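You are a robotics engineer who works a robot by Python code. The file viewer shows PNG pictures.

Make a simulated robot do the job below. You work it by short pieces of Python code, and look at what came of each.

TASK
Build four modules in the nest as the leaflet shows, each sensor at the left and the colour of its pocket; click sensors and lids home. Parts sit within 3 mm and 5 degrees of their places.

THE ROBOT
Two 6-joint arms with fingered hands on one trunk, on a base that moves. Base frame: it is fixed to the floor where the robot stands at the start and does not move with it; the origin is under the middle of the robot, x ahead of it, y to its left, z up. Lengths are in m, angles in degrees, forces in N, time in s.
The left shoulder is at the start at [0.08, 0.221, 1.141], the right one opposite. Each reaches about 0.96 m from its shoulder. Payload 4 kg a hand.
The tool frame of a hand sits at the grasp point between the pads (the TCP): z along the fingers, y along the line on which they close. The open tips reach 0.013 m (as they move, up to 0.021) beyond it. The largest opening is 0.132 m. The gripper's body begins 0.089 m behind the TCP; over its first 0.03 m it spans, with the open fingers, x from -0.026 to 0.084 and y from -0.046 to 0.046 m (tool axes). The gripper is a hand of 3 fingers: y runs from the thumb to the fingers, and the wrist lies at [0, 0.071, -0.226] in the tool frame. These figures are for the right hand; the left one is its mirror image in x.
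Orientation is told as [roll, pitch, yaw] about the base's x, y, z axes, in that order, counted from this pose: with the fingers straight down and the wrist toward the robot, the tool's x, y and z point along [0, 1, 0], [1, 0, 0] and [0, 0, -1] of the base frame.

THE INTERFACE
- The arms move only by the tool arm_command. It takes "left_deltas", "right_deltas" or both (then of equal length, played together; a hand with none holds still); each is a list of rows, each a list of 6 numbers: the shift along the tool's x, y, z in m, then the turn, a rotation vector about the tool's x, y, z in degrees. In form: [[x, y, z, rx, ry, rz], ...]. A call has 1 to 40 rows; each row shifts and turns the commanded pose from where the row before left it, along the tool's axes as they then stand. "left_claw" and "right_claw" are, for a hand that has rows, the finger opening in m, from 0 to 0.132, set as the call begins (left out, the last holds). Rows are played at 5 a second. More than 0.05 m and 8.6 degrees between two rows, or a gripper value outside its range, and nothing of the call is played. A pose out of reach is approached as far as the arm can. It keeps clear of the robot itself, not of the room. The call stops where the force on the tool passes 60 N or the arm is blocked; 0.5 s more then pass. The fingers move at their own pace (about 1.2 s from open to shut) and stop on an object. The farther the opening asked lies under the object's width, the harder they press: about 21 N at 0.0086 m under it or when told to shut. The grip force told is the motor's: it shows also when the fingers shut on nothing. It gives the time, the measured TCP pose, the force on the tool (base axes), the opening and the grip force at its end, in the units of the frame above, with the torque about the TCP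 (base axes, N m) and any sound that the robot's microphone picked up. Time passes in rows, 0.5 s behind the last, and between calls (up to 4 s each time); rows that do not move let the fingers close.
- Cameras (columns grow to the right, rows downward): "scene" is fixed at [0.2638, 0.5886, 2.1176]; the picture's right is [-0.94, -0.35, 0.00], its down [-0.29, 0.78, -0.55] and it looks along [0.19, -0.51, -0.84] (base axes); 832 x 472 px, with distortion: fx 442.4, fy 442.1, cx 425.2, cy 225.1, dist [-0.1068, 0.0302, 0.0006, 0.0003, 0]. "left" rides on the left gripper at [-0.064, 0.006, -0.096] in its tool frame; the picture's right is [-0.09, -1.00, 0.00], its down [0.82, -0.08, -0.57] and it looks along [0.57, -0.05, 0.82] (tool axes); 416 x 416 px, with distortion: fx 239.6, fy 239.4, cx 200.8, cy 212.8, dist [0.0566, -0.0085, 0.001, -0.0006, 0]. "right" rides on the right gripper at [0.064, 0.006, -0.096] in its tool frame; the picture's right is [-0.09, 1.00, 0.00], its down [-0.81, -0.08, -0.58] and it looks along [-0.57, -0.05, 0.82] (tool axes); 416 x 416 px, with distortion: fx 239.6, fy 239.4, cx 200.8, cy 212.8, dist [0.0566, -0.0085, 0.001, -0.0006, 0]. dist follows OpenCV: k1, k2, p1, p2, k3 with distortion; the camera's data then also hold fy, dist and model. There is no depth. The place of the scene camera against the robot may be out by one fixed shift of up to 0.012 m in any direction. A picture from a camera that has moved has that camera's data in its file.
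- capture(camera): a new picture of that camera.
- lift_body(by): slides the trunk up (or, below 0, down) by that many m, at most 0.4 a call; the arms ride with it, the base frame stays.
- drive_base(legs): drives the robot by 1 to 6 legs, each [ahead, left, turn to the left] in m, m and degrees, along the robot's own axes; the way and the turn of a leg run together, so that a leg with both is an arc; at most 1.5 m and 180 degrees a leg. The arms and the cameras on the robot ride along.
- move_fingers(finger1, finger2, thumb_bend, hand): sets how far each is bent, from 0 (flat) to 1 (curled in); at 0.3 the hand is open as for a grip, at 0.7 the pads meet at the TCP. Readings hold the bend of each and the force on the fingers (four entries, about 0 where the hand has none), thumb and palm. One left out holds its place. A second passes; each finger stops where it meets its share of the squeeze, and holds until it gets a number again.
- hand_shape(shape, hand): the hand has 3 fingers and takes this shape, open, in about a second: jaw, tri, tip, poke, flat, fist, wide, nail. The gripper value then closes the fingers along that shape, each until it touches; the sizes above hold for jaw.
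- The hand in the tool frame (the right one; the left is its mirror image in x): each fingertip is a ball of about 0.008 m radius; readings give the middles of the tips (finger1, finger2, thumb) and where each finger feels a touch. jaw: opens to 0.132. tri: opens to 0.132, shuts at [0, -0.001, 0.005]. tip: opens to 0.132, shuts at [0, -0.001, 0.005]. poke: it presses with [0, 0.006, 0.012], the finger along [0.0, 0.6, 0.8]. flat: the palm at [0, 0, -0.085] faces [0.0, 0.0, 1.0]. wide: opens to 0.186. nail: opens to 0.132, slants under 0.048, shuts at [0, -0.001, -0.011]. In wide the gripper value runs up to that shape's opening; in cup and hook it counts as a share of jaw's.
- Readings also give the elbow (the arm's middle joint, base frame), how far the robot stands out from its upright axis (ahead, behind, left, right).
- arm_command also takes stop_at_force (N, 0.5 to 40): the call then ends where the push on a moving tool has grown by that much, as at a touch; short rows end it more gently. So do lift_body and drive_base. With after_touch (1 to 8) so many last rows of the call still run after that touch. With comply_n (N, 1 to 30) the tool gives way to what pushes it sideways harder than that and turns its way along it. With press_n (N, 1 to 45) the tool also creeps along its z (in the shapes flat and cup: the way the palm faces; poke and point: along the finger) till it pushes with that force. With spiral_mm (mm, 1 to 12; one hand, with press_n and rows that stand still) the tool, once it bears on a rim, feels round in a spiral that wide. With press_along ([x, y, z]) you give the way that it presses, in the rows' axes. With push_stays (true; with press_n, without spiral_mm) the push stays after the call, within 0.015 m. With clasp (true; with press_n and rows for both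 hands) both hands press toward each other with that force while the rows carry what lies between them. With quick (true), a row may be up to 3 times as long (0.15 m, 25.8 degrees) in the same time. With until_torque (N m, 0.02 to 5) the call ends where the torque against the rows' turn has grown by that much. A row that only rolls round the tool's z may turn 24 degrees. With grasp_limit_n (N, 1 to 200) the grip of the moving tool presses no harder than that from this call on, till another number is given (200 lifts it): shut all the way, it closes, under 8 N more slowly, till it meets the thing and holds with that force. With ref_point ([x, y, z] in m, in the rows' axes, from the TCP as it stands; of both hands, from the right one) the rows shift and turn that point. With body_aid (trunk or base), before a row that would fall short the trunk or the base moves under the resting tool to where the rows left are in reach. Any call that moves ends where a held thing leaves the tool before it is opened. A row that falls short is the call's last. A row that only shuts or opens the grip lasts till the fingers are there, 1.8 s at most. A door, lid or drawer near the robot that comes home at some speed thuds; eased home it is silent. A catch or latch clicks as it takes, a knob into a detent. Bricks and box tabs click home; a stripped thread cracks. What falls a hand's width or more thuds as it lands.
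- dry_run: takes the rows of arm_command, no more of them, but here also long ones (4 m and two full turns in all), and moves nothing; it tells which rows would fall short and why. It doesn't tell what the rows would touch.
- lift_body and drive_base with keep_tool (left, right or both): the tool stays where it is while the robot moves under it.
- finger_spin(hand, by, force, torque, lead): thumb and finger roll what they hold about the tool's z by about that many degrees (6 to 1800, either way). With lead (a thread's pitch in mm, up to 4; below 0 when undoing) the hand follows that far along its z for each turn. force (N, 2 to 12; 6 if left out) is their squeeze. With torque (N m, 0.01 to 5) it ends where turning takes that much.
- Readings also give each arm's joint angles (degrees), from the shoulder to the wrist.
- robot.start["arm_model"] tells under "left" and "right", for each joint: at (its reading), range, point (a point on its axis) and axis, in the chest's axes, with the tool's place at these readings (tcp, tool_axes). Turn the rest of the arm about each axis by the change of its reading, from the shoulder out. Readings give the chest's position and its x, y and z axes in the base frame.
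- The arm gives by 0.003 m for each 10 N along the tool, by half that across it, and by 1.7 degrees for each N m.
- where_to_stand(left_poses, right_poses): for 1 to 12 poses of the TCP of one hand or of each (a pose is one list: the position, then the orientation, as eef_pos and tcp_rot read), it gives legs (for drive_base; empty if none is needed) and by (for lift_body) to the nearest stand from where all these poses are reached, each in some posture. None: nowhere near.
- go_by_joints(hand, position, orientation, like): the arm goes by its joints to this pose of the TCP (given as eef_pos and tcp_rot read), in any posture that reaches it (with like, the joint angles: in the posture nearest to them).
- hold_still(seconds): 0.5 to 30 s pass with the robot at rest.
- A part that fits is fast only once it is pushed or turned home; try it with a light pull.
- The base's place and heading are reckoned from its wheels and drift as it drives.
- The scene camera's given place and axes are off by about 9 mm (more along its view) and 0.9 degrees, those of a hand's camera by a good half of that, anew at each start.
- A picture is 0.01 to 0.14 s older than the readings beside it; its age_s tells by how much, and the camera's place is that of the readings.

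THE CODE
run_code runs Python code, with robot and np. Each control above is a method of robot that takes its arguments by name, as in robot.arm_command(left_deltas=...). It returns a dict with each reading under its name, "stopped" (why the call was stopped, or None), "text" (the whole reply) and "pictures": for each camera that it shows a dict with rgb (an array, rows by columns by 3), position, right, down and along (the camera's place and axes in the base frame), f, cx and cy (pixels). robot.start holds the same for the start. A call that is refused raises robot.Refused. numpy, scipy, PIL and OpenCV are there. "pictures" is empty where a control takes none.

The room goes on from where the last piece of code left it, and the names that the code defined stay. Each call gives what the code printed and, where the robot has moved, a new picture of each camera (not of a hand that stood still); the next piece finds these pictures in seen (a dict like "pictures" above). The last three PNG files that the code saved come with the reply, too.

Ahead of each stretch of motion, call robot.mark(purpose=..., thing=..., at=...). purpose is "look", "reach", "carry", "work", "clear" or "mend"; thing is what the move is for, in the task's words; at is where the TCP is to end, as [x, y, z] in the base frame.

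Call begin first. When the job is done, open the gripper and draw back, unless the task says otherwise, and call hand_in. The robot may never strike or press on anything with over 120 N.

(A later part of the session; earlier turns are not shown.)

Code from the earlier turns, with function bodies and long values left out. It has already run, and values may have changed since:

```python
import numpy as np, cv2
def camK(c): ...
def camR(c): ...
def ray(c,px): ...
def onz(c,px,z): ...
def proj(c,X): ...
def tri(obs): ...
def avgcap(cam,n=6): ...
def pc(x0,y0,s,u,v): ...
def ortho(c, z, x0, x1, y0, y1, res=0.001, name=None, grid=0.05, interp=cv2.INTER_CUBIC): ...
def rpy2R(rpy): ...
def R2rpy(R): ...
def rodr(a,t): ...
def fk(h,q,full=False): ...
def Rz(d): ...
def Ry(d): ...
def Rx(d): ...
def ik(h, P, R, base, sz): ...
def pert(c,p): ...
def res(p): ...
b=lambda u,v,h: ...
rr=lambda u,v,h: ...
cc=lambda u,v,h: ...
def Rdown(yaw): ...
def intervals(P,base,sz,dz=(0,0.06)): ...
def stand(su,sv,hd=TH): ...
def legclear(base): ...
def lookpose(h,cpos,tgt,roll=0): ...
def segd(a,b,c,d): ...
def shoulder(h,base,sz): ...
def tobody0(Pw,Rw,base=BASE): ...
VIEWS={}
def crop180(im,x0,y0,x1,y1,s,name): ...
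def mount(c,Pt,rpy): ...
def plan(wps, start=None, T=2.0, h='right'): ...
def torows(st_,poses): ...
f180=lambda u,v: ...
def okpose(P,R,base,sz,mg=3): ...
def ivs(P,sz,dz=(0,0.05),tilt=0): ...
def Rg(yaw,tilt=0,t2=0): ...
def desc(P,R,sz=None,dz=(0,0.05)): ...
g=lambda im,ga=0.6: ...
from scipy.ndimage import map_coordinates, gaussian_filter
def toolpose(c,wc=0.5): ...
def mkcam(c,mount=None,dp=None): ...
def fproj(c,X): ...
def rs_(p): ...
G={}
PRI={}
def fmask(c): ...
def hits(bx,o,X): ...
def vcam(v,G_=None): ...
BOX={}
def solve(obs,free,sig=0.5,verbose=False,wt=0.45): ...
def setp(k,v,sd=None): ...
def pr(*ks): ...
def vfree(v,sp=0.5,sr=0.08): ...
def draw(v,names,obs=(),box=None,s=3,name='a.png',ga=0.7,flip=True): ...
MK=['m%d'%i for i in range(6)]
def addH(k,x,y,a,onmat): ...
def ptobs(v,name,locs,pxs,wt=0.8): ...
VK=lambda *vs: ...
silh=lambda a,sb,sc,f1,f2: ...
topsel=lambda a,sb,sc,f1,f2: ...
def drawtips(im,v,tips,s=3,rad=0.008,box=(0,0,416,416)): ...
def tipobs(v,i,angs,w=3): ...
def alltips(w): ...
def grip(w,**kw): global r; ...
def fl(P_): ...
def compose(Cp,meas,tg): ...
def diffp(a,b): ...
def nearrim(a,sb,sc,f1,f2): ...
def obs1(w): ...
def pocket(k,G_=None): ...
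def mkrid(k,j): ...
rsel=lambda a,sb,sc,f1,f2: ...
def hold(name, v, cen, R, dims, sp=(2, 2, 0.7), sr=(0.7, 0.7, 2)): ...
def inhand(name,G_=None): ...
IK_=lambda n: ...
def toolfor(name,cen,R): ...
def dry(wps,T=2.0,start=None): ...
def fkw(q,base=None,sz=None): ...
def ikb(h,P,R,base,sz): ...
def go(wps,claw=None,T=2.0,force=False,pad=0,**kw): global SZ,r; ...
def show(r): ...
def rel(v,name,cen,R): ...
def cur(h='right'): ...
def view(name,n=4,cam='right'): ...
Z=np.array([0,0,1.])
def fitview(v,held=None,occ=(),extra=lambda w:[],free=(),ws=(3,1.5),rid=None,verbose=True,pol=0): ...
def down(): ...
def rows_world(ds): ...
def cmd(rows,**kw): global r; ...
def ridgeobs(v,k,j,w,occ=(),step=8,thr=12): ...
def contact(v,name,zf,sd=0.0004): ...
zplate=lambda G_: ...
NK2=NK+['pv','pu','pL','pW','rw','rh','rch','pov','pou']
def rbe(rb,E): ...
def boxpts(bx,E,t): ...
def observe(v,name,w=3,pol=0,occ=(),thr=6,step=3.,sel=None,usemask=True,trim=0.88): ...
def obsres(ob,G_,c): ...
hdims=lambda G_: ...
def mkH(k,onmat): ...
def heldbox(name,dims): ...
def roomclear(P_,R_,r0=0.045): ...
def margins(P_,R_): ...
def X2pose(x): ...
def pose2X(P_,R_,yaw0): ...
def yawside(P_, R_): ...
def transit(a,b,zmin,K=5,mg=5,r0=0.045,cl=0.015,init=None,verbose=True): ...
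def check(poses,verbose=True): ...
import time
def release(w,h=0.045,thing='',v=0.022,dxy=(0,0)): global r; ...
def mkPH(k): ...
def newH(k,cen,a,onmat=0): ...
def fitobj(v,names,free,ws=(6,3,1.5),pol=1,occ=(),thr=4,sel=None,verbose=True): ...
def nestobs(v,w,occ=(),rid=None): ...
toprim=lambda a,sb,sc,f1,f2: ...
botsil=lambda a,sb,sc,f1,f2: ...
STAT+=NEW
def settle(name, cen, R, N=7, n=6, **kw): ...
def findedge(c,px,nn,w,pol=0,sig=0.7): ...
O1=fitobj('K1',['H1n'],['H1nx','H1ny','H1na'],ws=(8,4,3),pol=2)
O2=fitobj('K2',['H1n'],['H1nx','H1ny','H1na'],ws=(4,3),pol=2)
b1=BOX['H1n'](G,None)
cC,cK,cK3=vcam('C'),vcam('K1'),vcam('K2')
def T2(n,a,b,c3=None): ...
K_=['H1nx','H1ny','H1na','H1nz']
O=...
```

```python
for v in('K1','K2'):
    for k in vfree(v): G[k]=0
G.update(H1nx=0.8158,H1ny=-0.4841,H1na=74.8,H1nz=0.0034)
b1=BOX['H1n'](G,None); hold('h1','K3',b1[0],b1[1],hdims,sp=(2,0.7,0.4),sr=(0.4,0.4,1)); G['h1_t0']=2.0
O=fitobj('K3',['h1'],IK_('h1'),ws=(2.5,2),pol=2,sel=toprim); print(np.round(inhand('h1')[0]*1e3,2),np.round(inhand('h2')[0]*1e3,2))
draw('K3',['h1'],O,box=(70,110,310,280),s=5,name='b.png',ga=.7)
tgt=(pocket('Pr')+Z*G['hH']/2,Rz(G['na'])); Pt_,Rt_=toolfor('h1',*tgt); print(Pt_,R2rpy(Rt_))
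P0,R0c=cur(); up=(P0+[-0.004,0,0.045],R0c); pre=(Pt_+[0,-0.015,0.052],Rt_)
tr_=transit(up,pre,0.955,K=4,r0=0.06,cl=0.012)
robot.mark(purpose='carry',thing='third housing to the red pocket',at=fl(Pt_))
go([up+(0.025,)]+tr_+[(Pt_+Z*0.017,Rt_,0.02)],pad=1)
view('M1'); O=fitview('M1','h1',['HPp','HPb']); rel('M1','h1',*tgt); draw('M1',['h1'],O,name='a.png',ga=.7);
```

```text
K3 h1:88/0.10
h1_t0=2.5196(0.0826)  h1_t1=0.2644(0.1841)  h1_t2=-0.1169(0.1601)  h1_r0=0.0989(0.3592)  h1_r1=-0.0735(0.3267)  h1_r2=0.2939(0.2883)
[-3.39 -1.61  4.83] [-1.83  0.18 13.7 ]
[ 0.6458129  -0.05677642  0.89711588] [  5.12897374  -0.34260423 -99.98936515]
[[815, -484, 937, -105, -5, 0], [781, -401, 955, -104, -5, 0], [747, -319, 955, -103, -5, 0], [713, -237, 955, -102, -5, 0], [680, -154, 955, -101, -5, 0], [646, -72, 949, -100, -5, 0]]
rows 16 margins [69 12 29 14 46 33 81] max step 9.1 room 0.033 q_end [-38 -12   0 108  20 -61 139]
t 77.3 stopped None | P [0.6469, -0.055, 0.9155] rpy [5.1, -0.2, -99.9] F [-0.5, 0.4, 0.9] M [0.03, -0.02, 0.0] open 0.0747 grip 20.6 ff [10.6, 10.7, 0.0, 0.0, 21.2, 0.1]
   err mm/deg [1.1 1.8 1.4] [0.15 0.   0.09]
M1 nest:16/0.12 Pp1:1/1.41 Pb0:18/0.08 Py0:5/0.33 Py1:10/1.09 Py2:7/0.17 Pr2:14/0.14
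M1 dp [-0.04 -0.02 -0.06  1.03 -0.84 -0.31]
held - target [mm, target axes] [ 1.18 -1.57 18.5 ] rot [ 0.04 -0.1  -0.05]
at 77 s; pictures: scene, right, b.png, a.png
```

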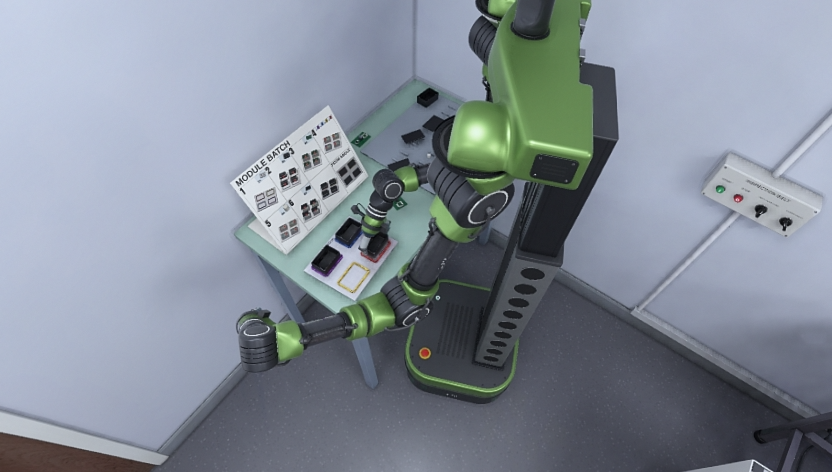

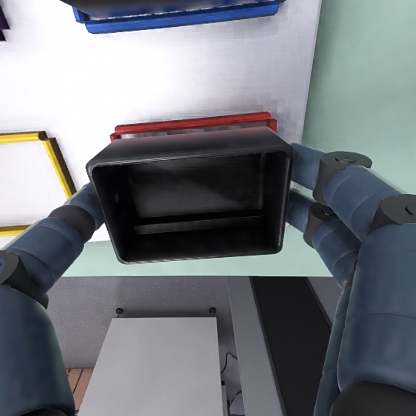

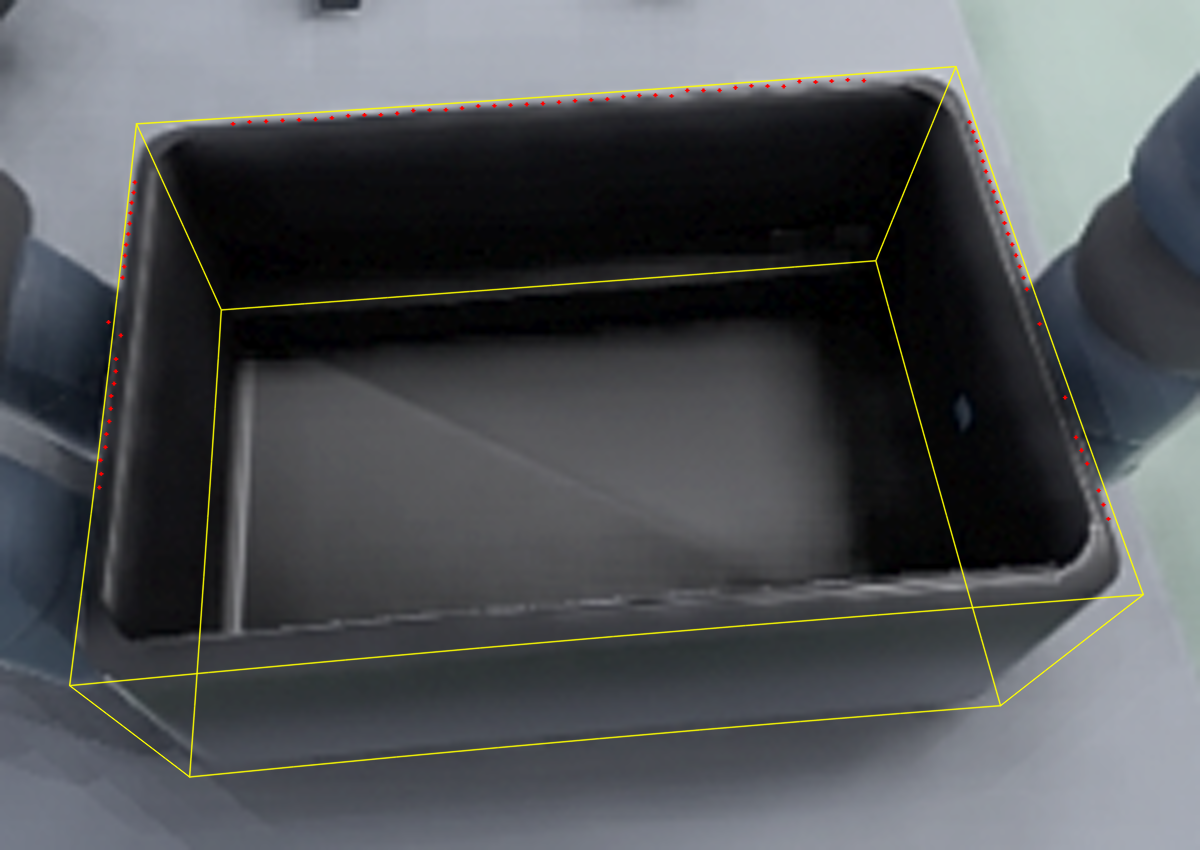

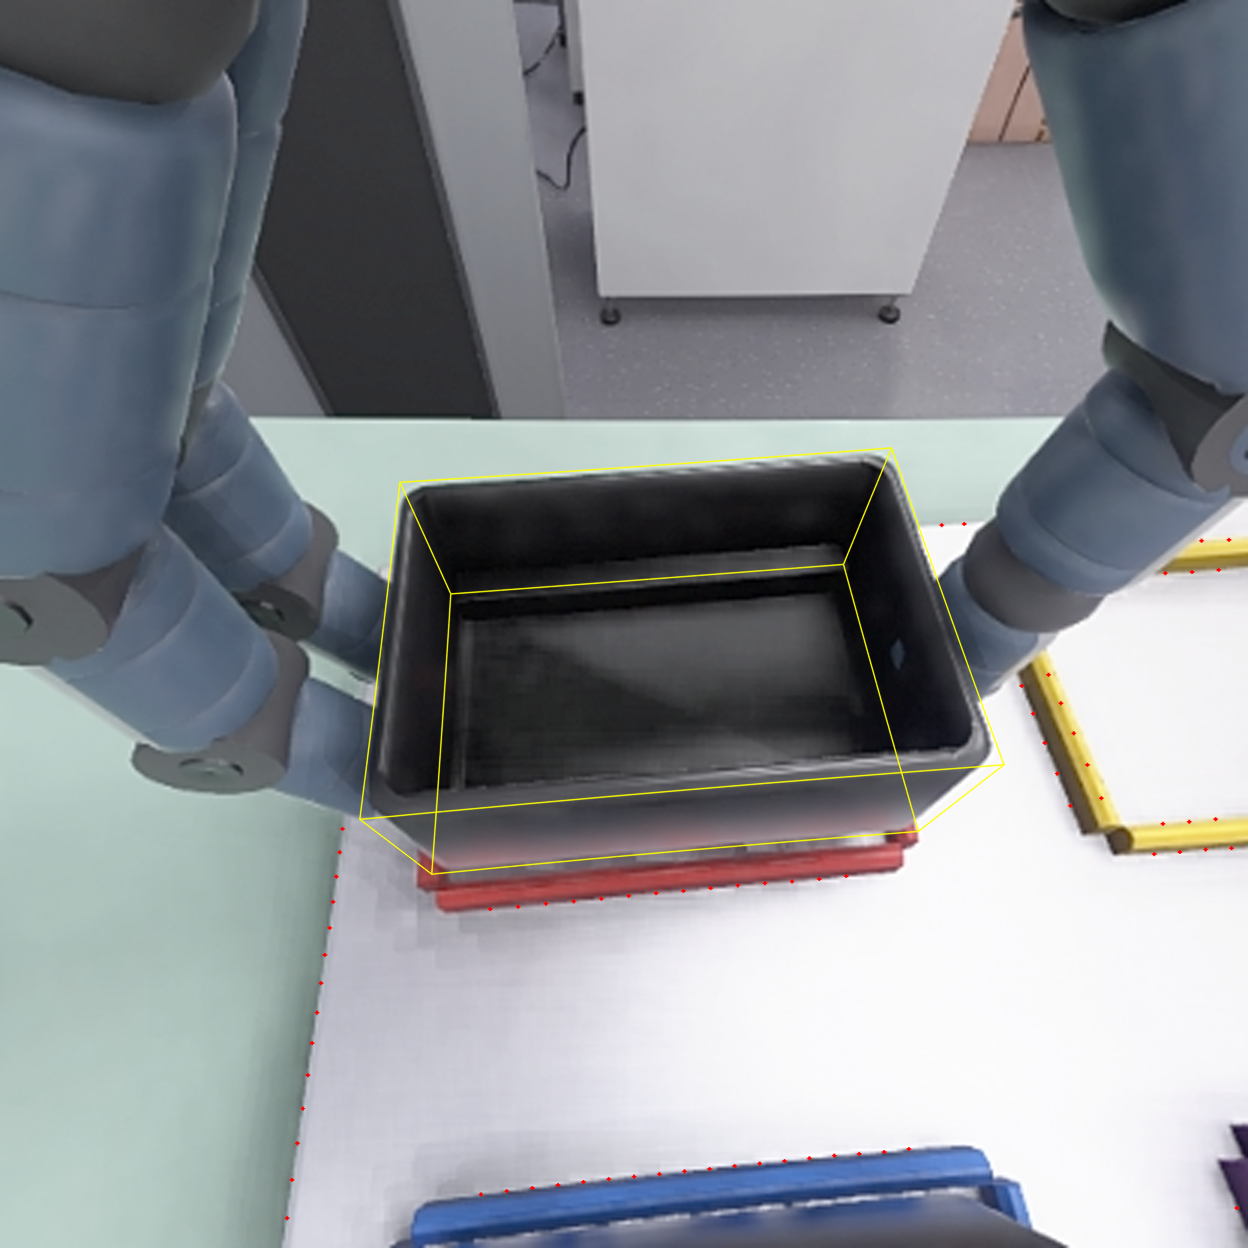

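```python
G['h1_t1']+=0.4
Pt_,Rt_=toolfor('h1',*tgt)
go([(Pt_+Z*0.010,Rt_,0.008)],T=1)
view('M2'); fitview('M2','h1',['HPp','HPb'],verbose=False); rel('M2','h1',*tgt)
settle('h1',*tgt,N=6)
view('M3'); O=fitview('M3','h1',['HPp','HPb'],verbose=False); rel('M3','h1',*tgt)
draw('M3',[],O,name='a.png',ga=.7); Lx=avgcap('left',4); crop180(Lx['rgb'],140,140,290,260,7,'b.png')
```

```text
rows 3 margins [ 69  54  39  54  45  33 138] max step 0.6 room 0.190 q_end [-38 -12   0 107  21 -60 139]
t 78.2 stopped None | P [0.6471, -0.0567, 0.9057] rpy [5.0, -0.2, -99.9] F [0.2, 0.2, 0.0] M [0.02, 0.01, 0.01] open 0.0747 grip 21.1 ff [10.6, 10.5, 0.1, 0.0, 21.0, 0.1]
   err mm/deg [ 0.9  0.1 -1.4] [0.16 0.1  0.09]
M2 dp [-0.02 -0.   -0.01  0.01 -0.55 -0.14]
held - target [mm, target axes] [-0.94 -0.27  8.52] rot [ 0.11 -0.07 -0.02]
corr mm [-0.12  0.98  0.  ] to go 8.5
t 79.5 stopped None | P [0.6456, -0.0563, 0.8977] rpy [5.3, -0.4, -100.1] F [-0.7, -2.1, 7.6] M [-0.09, 0.04, 0.0] open 0.0747 grip 20.6 ff [11.7, 11.8, 0.0, 0.1, 21.4, 0.0]
M3 dp [-0.01 -0.   -0.01  0.78 -0.4  -0.29]
held - target [mm, target axes] [0.92 0.21 0.54] rot [-0.12 -0.02 -0.07]
at 80 s; pictures: scene, right, a.png, b.png
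```

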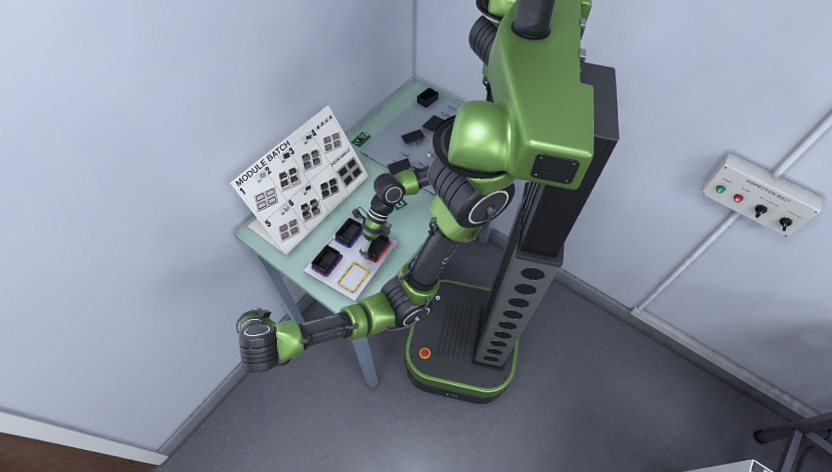

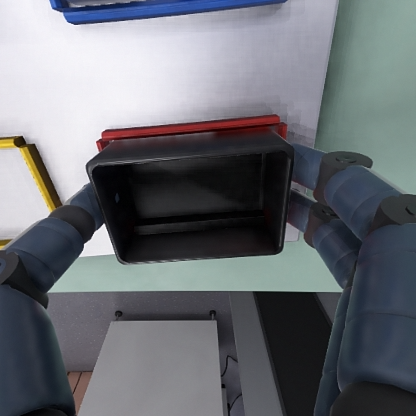

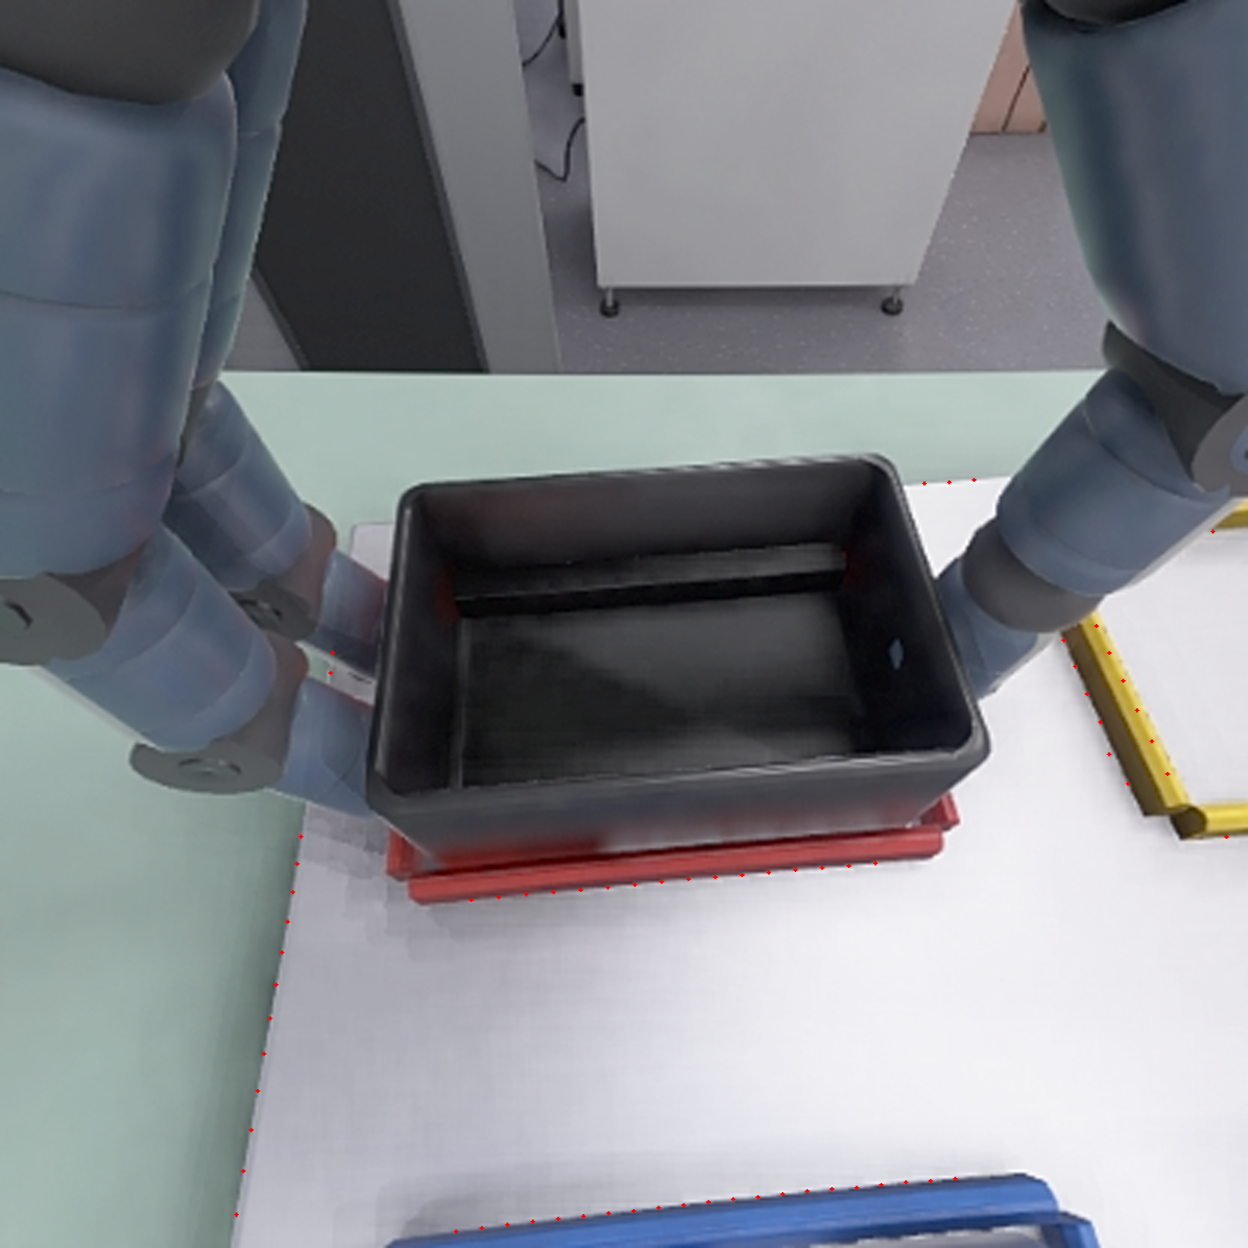

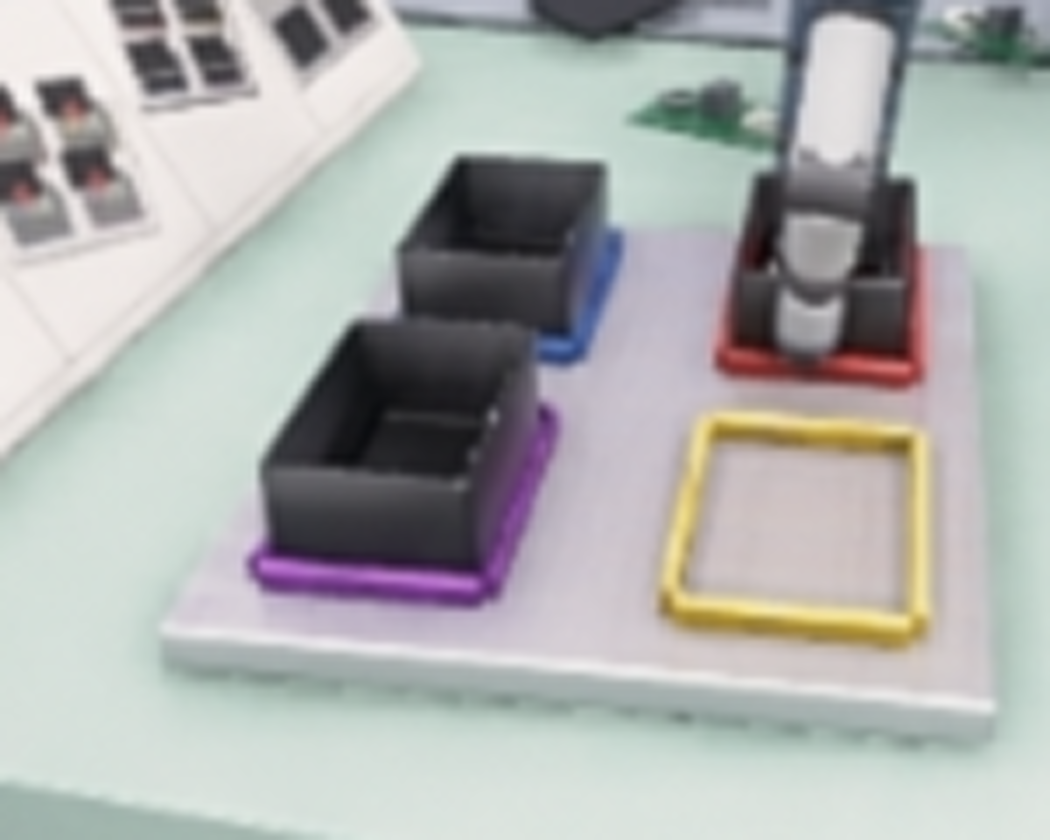

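```python
release(0.088,0.05,'third housing')
view('M4')
b4=BOX['H4'](G,None); Rh=Rg(G['H4a']+90,-14); Ph=b4[0]+Z*0.009-Rh@[0,0,0.005]
Pq=pocket('Py')+Z*0.028
for dz in(0,0.03,0.055): print(np.round(margins(Pq+Z*dz,Rg(G['na']-90,-14))[0]))
robot.mark(purpose='reach',thing='fourth housing',at=fl(Ph))
go(transit(cur(),(Ph+[0,0.006,0.05],Rh),0.95,r0=0.02,K=6),claw=0.085)
view('N1'); draw('M4',['HPr','HPb'],name='a.png',ga=.7);draw('N1',['H4'],name='b.png',ga=.6);
```

```text
rows 4 margins [ 69  54  34  49  45  30 137] max step 2.8 room 0.190 q_end [-38 -12   0 113  19 -66 142]
t 81.6 stopped None | P [0.6454, -0.0551, 0.9422] rpy [5.1, -0.3, -100.0] F [0.3, -0.3, -0.4] M [0.02, -0.01, 0.02] open 0.0877 grip 0.0 ff [0.0, 0.0, 0.0, 0.0, 0.0, 0.0]
[ 68.  80.  71.  13.  87. 117.  64.]
[ 68.  80.  66.  10.  90. 113.  75.]
[ 68.  80.  62.   7.  93. 110.  84.]
[[645, -56, 943, -100, -5, 0], [671, -163, 950, -114, -5, -1], [699, -270, 952, -129, -6, -3], [722, -375, 953, -143, -6, -3], [719, -471, 951, -158, -10, -2], [722, -578, 950, -172, -12, -1], [732, -689, 950, -186, -13, 0], [745, -800, 947, -201, -14, 0]]
rows 20 margins [47  4 25 42 41 30 72] max step 8.1 room 0.037 q_end [ 60  17   0  80  13 -56 140]
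t 86.2 stopped None | P [0.748, -0.8017, 0.9528] rpy [14.0, 0.2, 159.7] F [0.8, 0.1, 0.4] M [0.0, 0.03, 0.0] open 0.086 grip 0.1 ff [0.0, 0.0, 0.0, 0.0, 0.1, 0.1]
   err mm/deg [ 2.6 -1.2  5.6] [-0.07 -0.19  0.24]
at 86 s; pictures: scene, right, a.png, b.png
```

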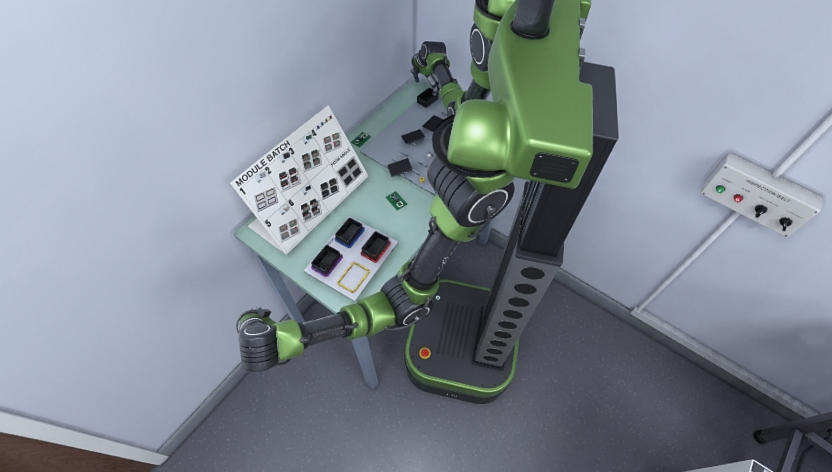

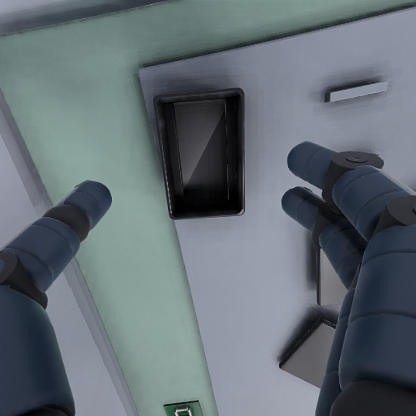

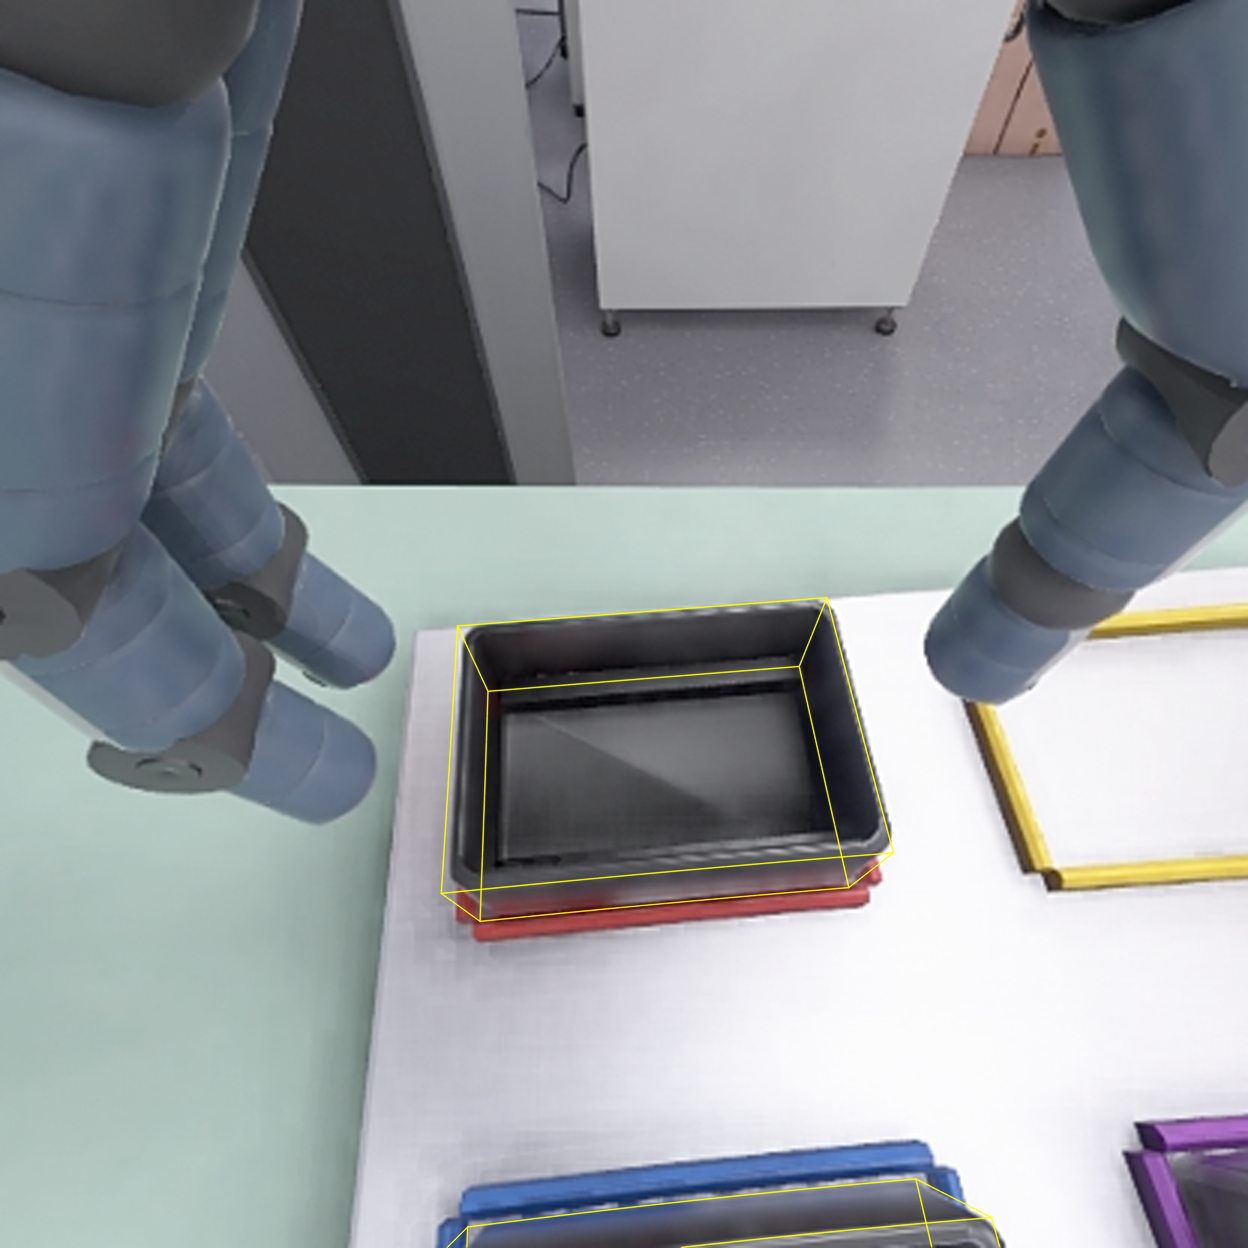

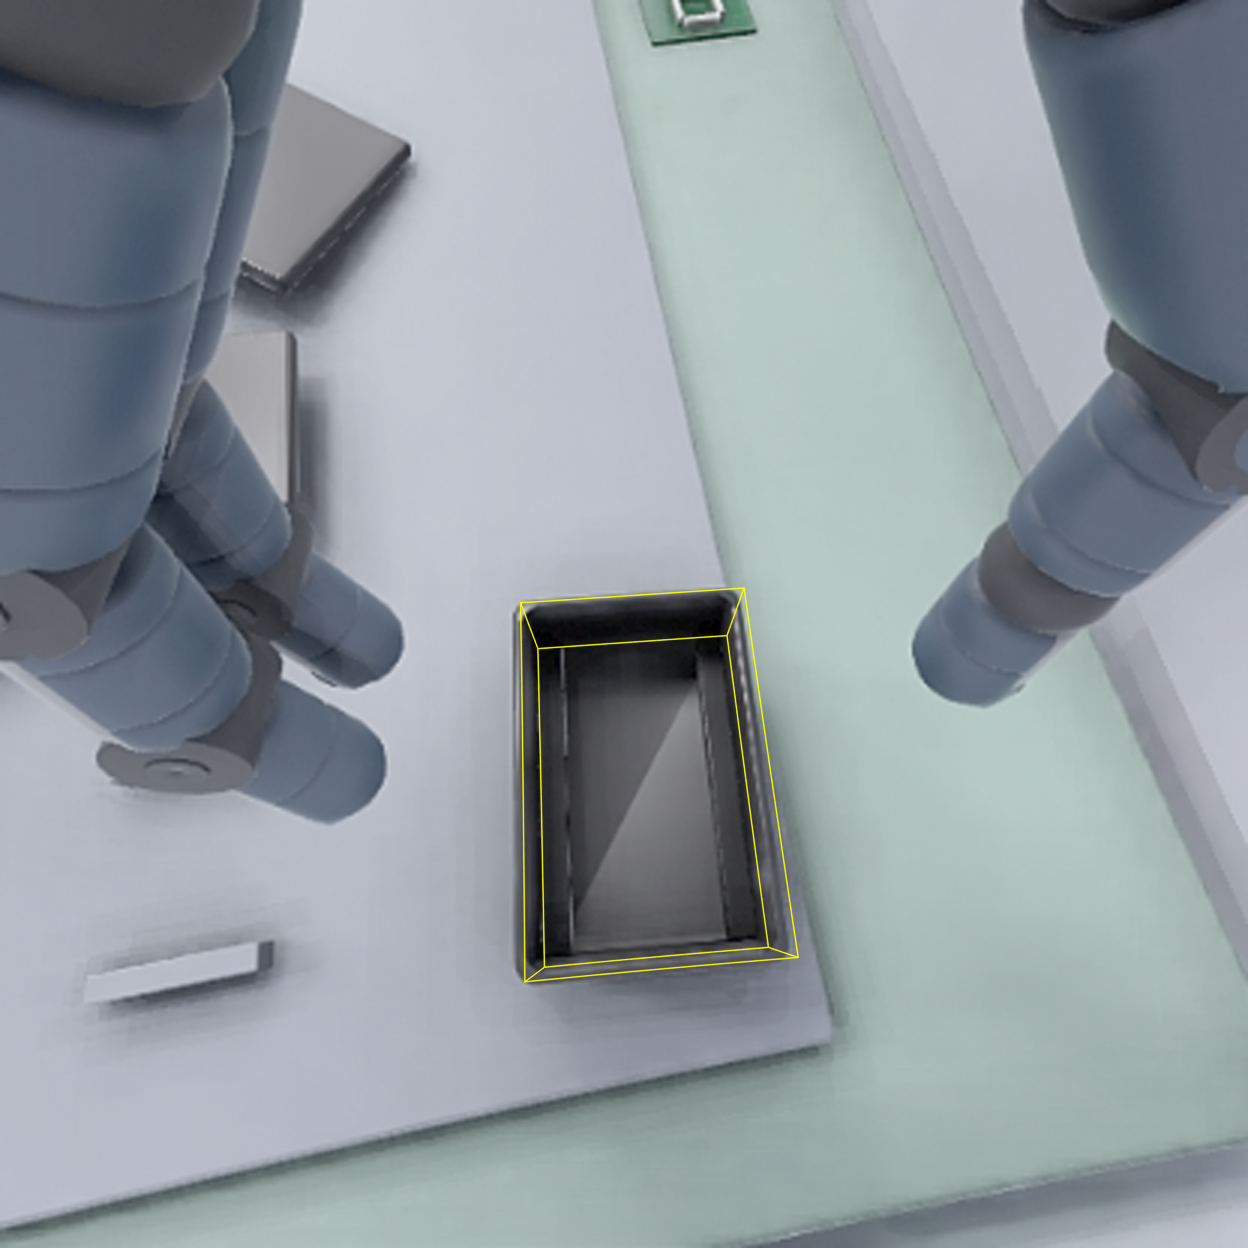

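```python
newH('H4n',[G['H4x']-0.001,G['H4y']],G['H4a'],1); setp('H4nz',0,0.003); K_=['H4nx','H4ny','H4na','H4nz']
O1=fitobj('N1',['H4n'],K_,ws=(3,2),pol=2,sel=toprim)
b4=BOX['H4n'](G,None); Rh=Rg(G['H4na']+90,-14); Ph=b4[0]+Z*0.006-Rh@[0,0,0.005]
go([(Ph+Z*0.03,Rh,0.025),(Ph,Rh,0.018)],T=1.5)
view('N2'); O2=fitobj('N2',['H4n'],K_,ws=(3,2),pol=2,sel=toprim); c=vcam('N2'); off=c['Rt'].T@(BOX['H4n'](G,None)[0]-c['Pt'])*1e3; print(np.round(off,1))
assert abs(off[1])<4
grip(0.0); view('N3')
b4=BOX['H4n'](G,None); hold('h4','N3',b4[0],b4[1],hdims,sp=(0.7,2,0.4),sr=(0.4,0.4,1)); O=fitobj('N3',['h4'],IK_('h4'),ws=(4,2),pol=2,sel=toprim); print(np.round(inhand('h4')[0]*1e3,2))
draw('N1',['H4n'],O1,box=(140,75,260,230),s=6,name='a.png',ga=.7);draw('N2',['H4n'],O2,box=(100,80,300,300),s=5,name='b.png',ga=.7);draw('N3',['h4'],O,box=(100,80,300,300),s=5,name='c.png',ga=.7);
```

```text
N1 H4n:133/0.18
H4nx=0.7431(0.0001)  H4ny=-0.8075(0.0001)  H4na=69.3562(0.2283)  H4nz=0.0031(0.0003)
rows 5 margins [46 47 68 60 32 33 52] max step 3.0 room 0.031 q_end [ 61  18   0  69  15 -47 137]
t 88.4 stopped None | P [0.7414, -0.8055, 0.8931] rpy [14.1, -0.1, 159.2] F [-0.5, -0.6, 0.0] M [-0.02, 0.0, 0.01] open 0.086 grip 0.1 ff [0.0, 0.1, 0.0, 0.0, 0.1, 0.1]
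   err mm/deg [-2.2  0.8 -4.2] [-0.06  0.13 -0.16]
N2 H4n:155/0.30
H4nx=0.7438(0.0001)  H4ny=-0.8082(0.0001)  H4na=69.2437(0.1787)  H4nz=0.0039(0.0001)
[ 0.8 -2.4  6.4]
t 90.5 stopped None | P [0.7415, -0.8055, 0.893] rpy [14.1, -0.1, 159.2] F [-0.1, 0.4, 0.5] M [-0.02, 0.0, -0.02] open 0.0499 grip 21.3 ff [10.7, 10.8, 0.0, 0.0, 21.4, 0.0]
tips [[0.0119, 0.034, 0.0055], [-0.0126, 0.0343, 0.0055], [-0.0001, -0.0317, 0.003]]
N3 h4:122/0.25
h4_t0=0.2668(0.0713)  h4_t1=-0.3543(0.1077)  h4_t2=0.9747(0.1756)  h4_r0=-0.1257(0.3544)  h4_r1=-0.4415(0.2955)  h4_r2=0.7231(0.1832)
[ 0.78 -2.69  5.28]
at 91 s; pictures: scene, right, a.png, b.png, c.png
```

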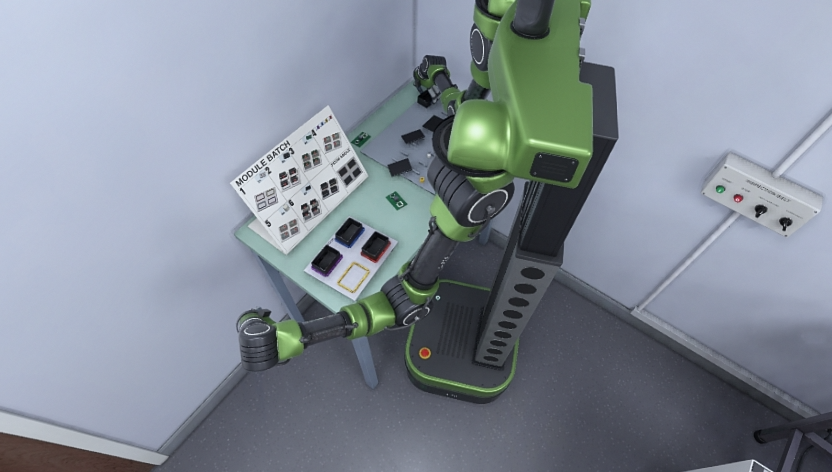

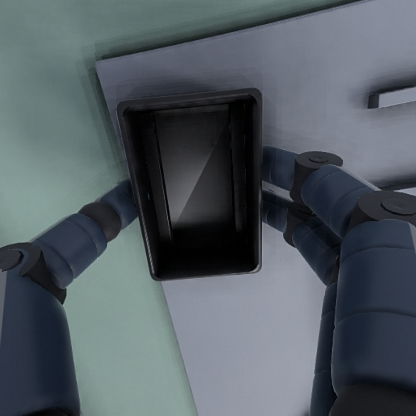

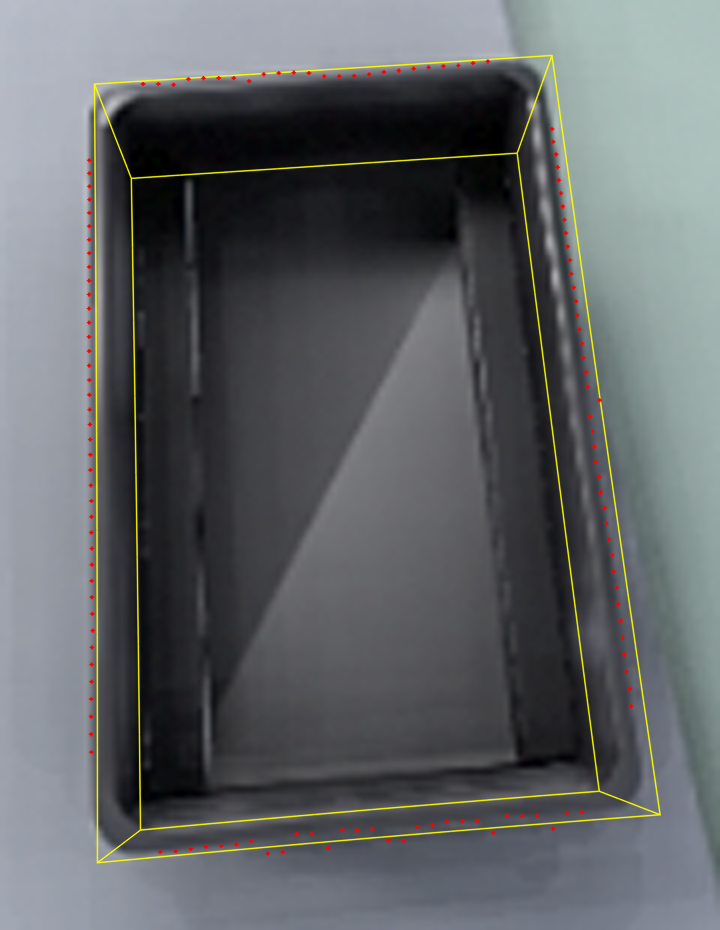

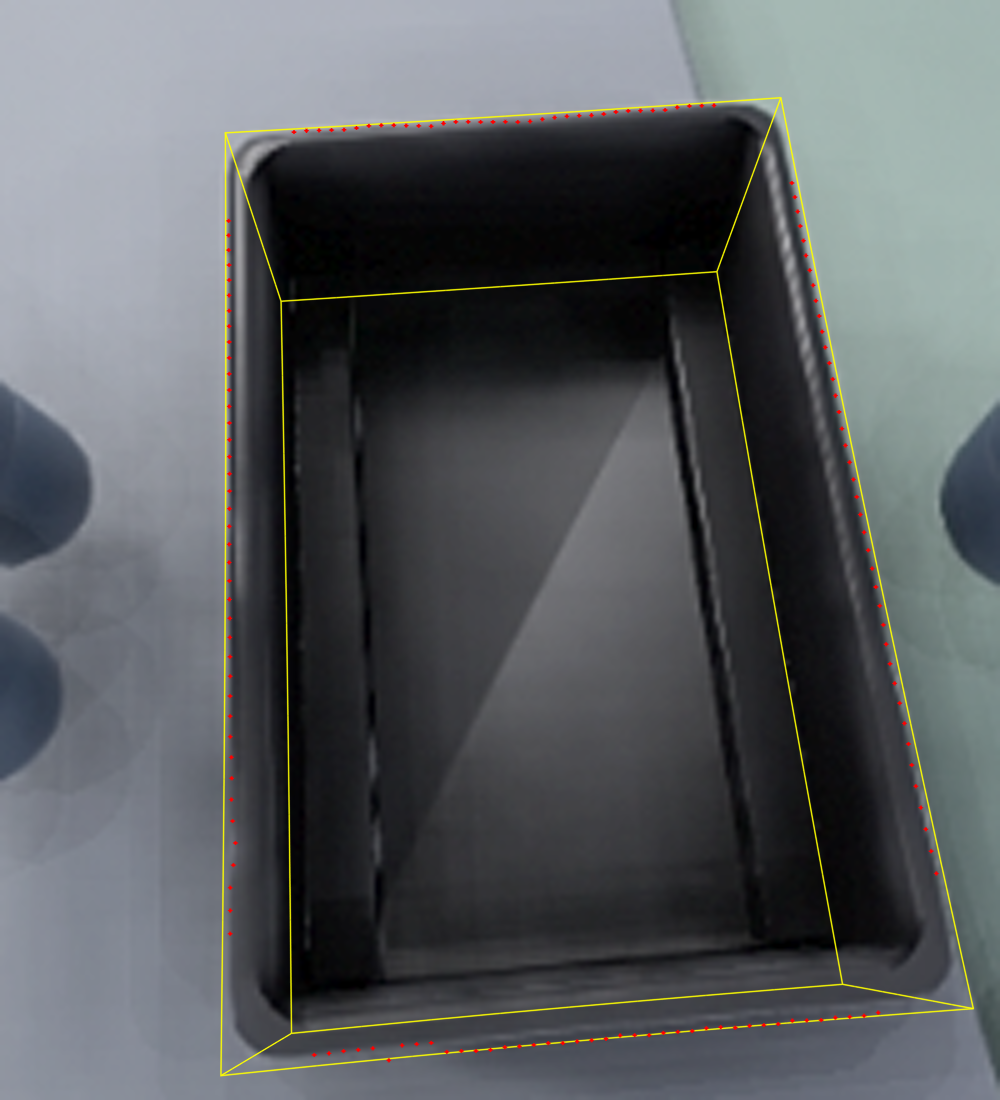

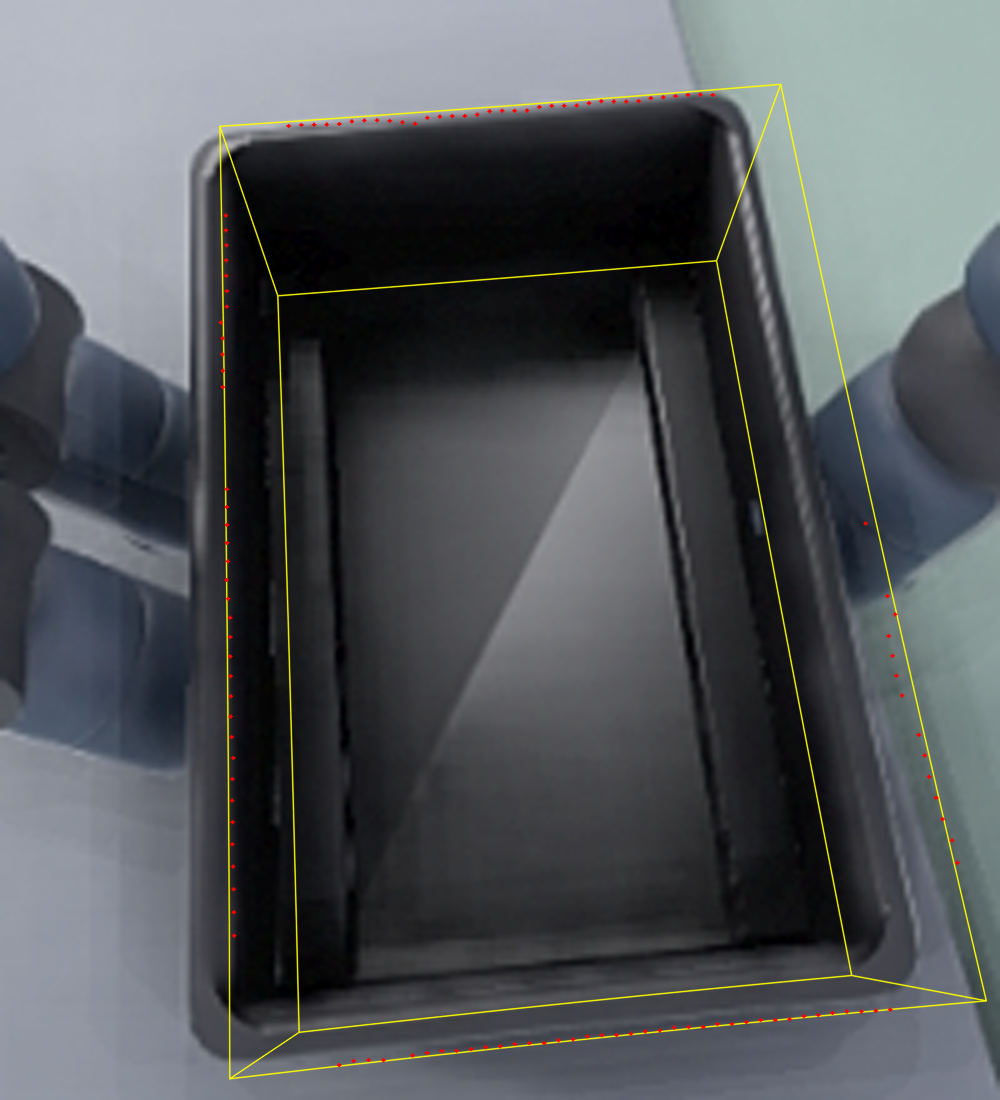

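```python
def holdg(name,v,cen,R,dims,**kw):
    c=vcam(v); t=np.array(VIEWS[v]['tips']); ym=((t[0,1]+t[1,1])/2+t[2,1])/2
    y=c['Rt'][:,1]; hold(name,v,cen+y*(ym-(cen-c['Pt'])@y),R,dims,**kw)
G['mat']=0.008; PRI['mat']=(0.007,0.003)
for k in('H1n','H4n'): G[k+'z']=0
G.update(H1x=G['H1nx'],H1y=G['H1ny'],H4x=G['H4nx'],H4y=G['H4ny'])
HV=[('C','H1'),('K1','H1'),('K2','H1'),('D','H4'),('E','H4'),('I1','H4'),('N1','H4'),('N2','H4'),('D','H3'),('E','H3'),('I1','H2n'),('I2','H2n')]
PV=[('G6','HPp'),('J4','HPp'),('J4','HPb'),('M4','HPr')]
TIPS=[o for o in STAT if o and o['name'].startswith('tip')]+[tipobs(v,i,a,3) for v in('K1','N1','M4','J4') for i,a in((0,np.arange(-120,0,10)),(1,np.arange(-120,0,10)),(2,np.arange(-10,120,10)))]
NV=[('A',[]),('B',[]),('G2',['h3']),('G3',['h3']),('G5',['h3']),('G6',['HPp']),('J1',['h2','HPp']),('J3',['h2','HPp']),('J4',['HPp','HPb']),('M1',['h1','HPp','HPb']),('M3',['h1','HPp','HPb']),('M4',['HPr','HPp','HPb'])]
SV=sorted({v for v,_ in HV+PV+NV}|{'F','I3','K3'})
def dz_contact(v0,v1,name,z0):
    # the held part stood on z0 in view v0 and on the plate in view v1
    return [contact(v0,name,z0),contact(v1,name,zplate)]
SK=MK+['zt','mat','hL','hW','hH','hrb','hrb2','tr','tz','nrb']+NK2+[h+k for h in('H1','H3','H4','H2n') for k in'xya']+[h+k for h in('HPp','HPb','HPr') for k in'uva']+['h3_t2','h2_t2','h1_t2']
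for k in('h3_t2','h2_t2','h1_t2'): PRI[k]=(0,5)
for w in(3.5,2.5):
    STAT=[observe(v,k,w,2,['H3','H4'] if v in'DE' else [],sel=toprim,trim=.8,step=5) for v,k in HV+PV]+[observe(v,k,w,1,['H3','H4'] if v in'DE' else [],sel=botsil,trim=.8,step=5) for v,k in HV if v[0] in'CI']
    STAT+=[o for v,oc in NV for o in nestobs(v,2,oc)]+[observe(v,'nest',2,0,sel=botsil,step=8,thr=2) for v in('J1','J3','J4')]+TIPS
    STAT+=dz_contact('F','G5','h3',lambda G_:G_['zt'])+dz_contact('I3','J3','h2',lambda G_:G_['zt'])+dz_contact('K3','M3','h1',lambda G_:G_['zt']+G_['mat'])
    t0=time.time(); solve(STAT,SK+VK(*SV)); print(time.time()-t0)
pr(*MK);pr('zt','hL','hW','hH','hrb','hrb2','mat','tr','tz');pr(*NK2,'nrb');pr(*[h+k for h in('HPp','HPb','HPr') for k in'uva'])
for v in SV: print(v,np.round([G[k] for k in vfree(v)[3:]],2),' '.join('%s:%.2f'%(o['name'],np.median(np.abs(obsres(o,G,vcam(v))))) for o in STAT if o and o['v']==v and o['name'][0] in'Hc'))
```

```text
48.68112802505493
37.14867401123047
m0=-0.3928(0.0646)  m1=-0.9426(0.0744)  m2=-0.6275(0.0779)  m3=-3.8596(0.2217)  m4=0.1227(0.2107)  m5=-0.8139(0.6028)
zt=0.8610(0.0007)  hL=0.0820(0.0002)  hW=0.0548(0.0002)  hH=0.0337(0.0004)  hrb=0.0012(0.0005)  hrb2=0.0022(0.0007)  mat=0.0082(0.0003)  tr=0.0081(0.0002)  tz=0.0005(0.0007)
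nx=0.7048(0.0002)  ny=-0.0022(0.0003)  na=80.1241(0.0822)  nL=0.2489(0.0007)  nW=0.1993(0.0005)  nH=0.0136(0.0003)  pv=0.1242(0.0003)  pu=0.1042(0.0002)  pL=0.0832(0.0003)  pW=0.0561(0.0003)  rw=0.0041(0.0001)  rh=0.0062(0.0003)  rch=0.0005(0.0003)  pov=0.0000(0.0003)  pou=0.0000(0.0001)  nrb=0.0017(0.0005)
HPpu=-0.2465(0.1811)  HPpv=0.1411(0.3892)  HPpa=-0.0621(0.2998)  HPbu=-0.3743(0.3121)  HPbv=0.1550(0.2577)  HPba=-0.1856(0.3823)  HPru=-0.1267(0.2636)  HPrv=0.4221(0.2591)  HPra=-0.0740(0.3588)
A [ 0.12  0.36 -0.03] 
B [-0.1   0.16  0.09] 
C [-0.31  0.21 -0.04] H1:0.98 H1:0.18
D [ 0.   -0.33  0.11] H4:0.11 H3:0.10
E [-0.27  0.11  0.29] H4:0.08 H3:0.09
F [-0.   -0.   -0.11] contact:0.15
G2 [0.07 0.33 0.19] 
G3 [-0.44  0.56  0.61] 
G5 [-0.32 -0.11  0.05] contact:0.11
G6 [-0.48  0.24 -0.4 ] HPp:0.31
I1 [ 0.43 -0.4   0.75] H4:1.25 H2n:0.11 H4:0.02 H2n:0.06
I2 [-0.08  0.22  0.41] H2n:0.15 H2n:0.11
I3 [-0.   -0.   -0.03] contact:0.04
J1 [-0.31 -0.32 -0.09] 
J3 [ 0.15  0.07 -0.59] contact:0.04
J4 [ 0.54 -0.66 -0.13] HPp:0.17 HPb:0.15
K1 [ 0.2  -0.02 -0.39] H1:0.14
K2 [ 0.11 -0.19  0.38] H1:0.12
K3 [ 0.   -0.    0.06] contact:0.08
M1 [ 0.54 -0.27 -0.35] 
M3 [ 0.28  0.09 -0.47] contact:0.09
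M4 [-0.05 -0.46  0.14] HPr:0.11
N1 [ 0.46  0.26 -0.15] H4:0.14
N2 [-0.55  0.14 -0.28] H4:0.13
at 91 s; pictures: none, as the robot has not moved
```

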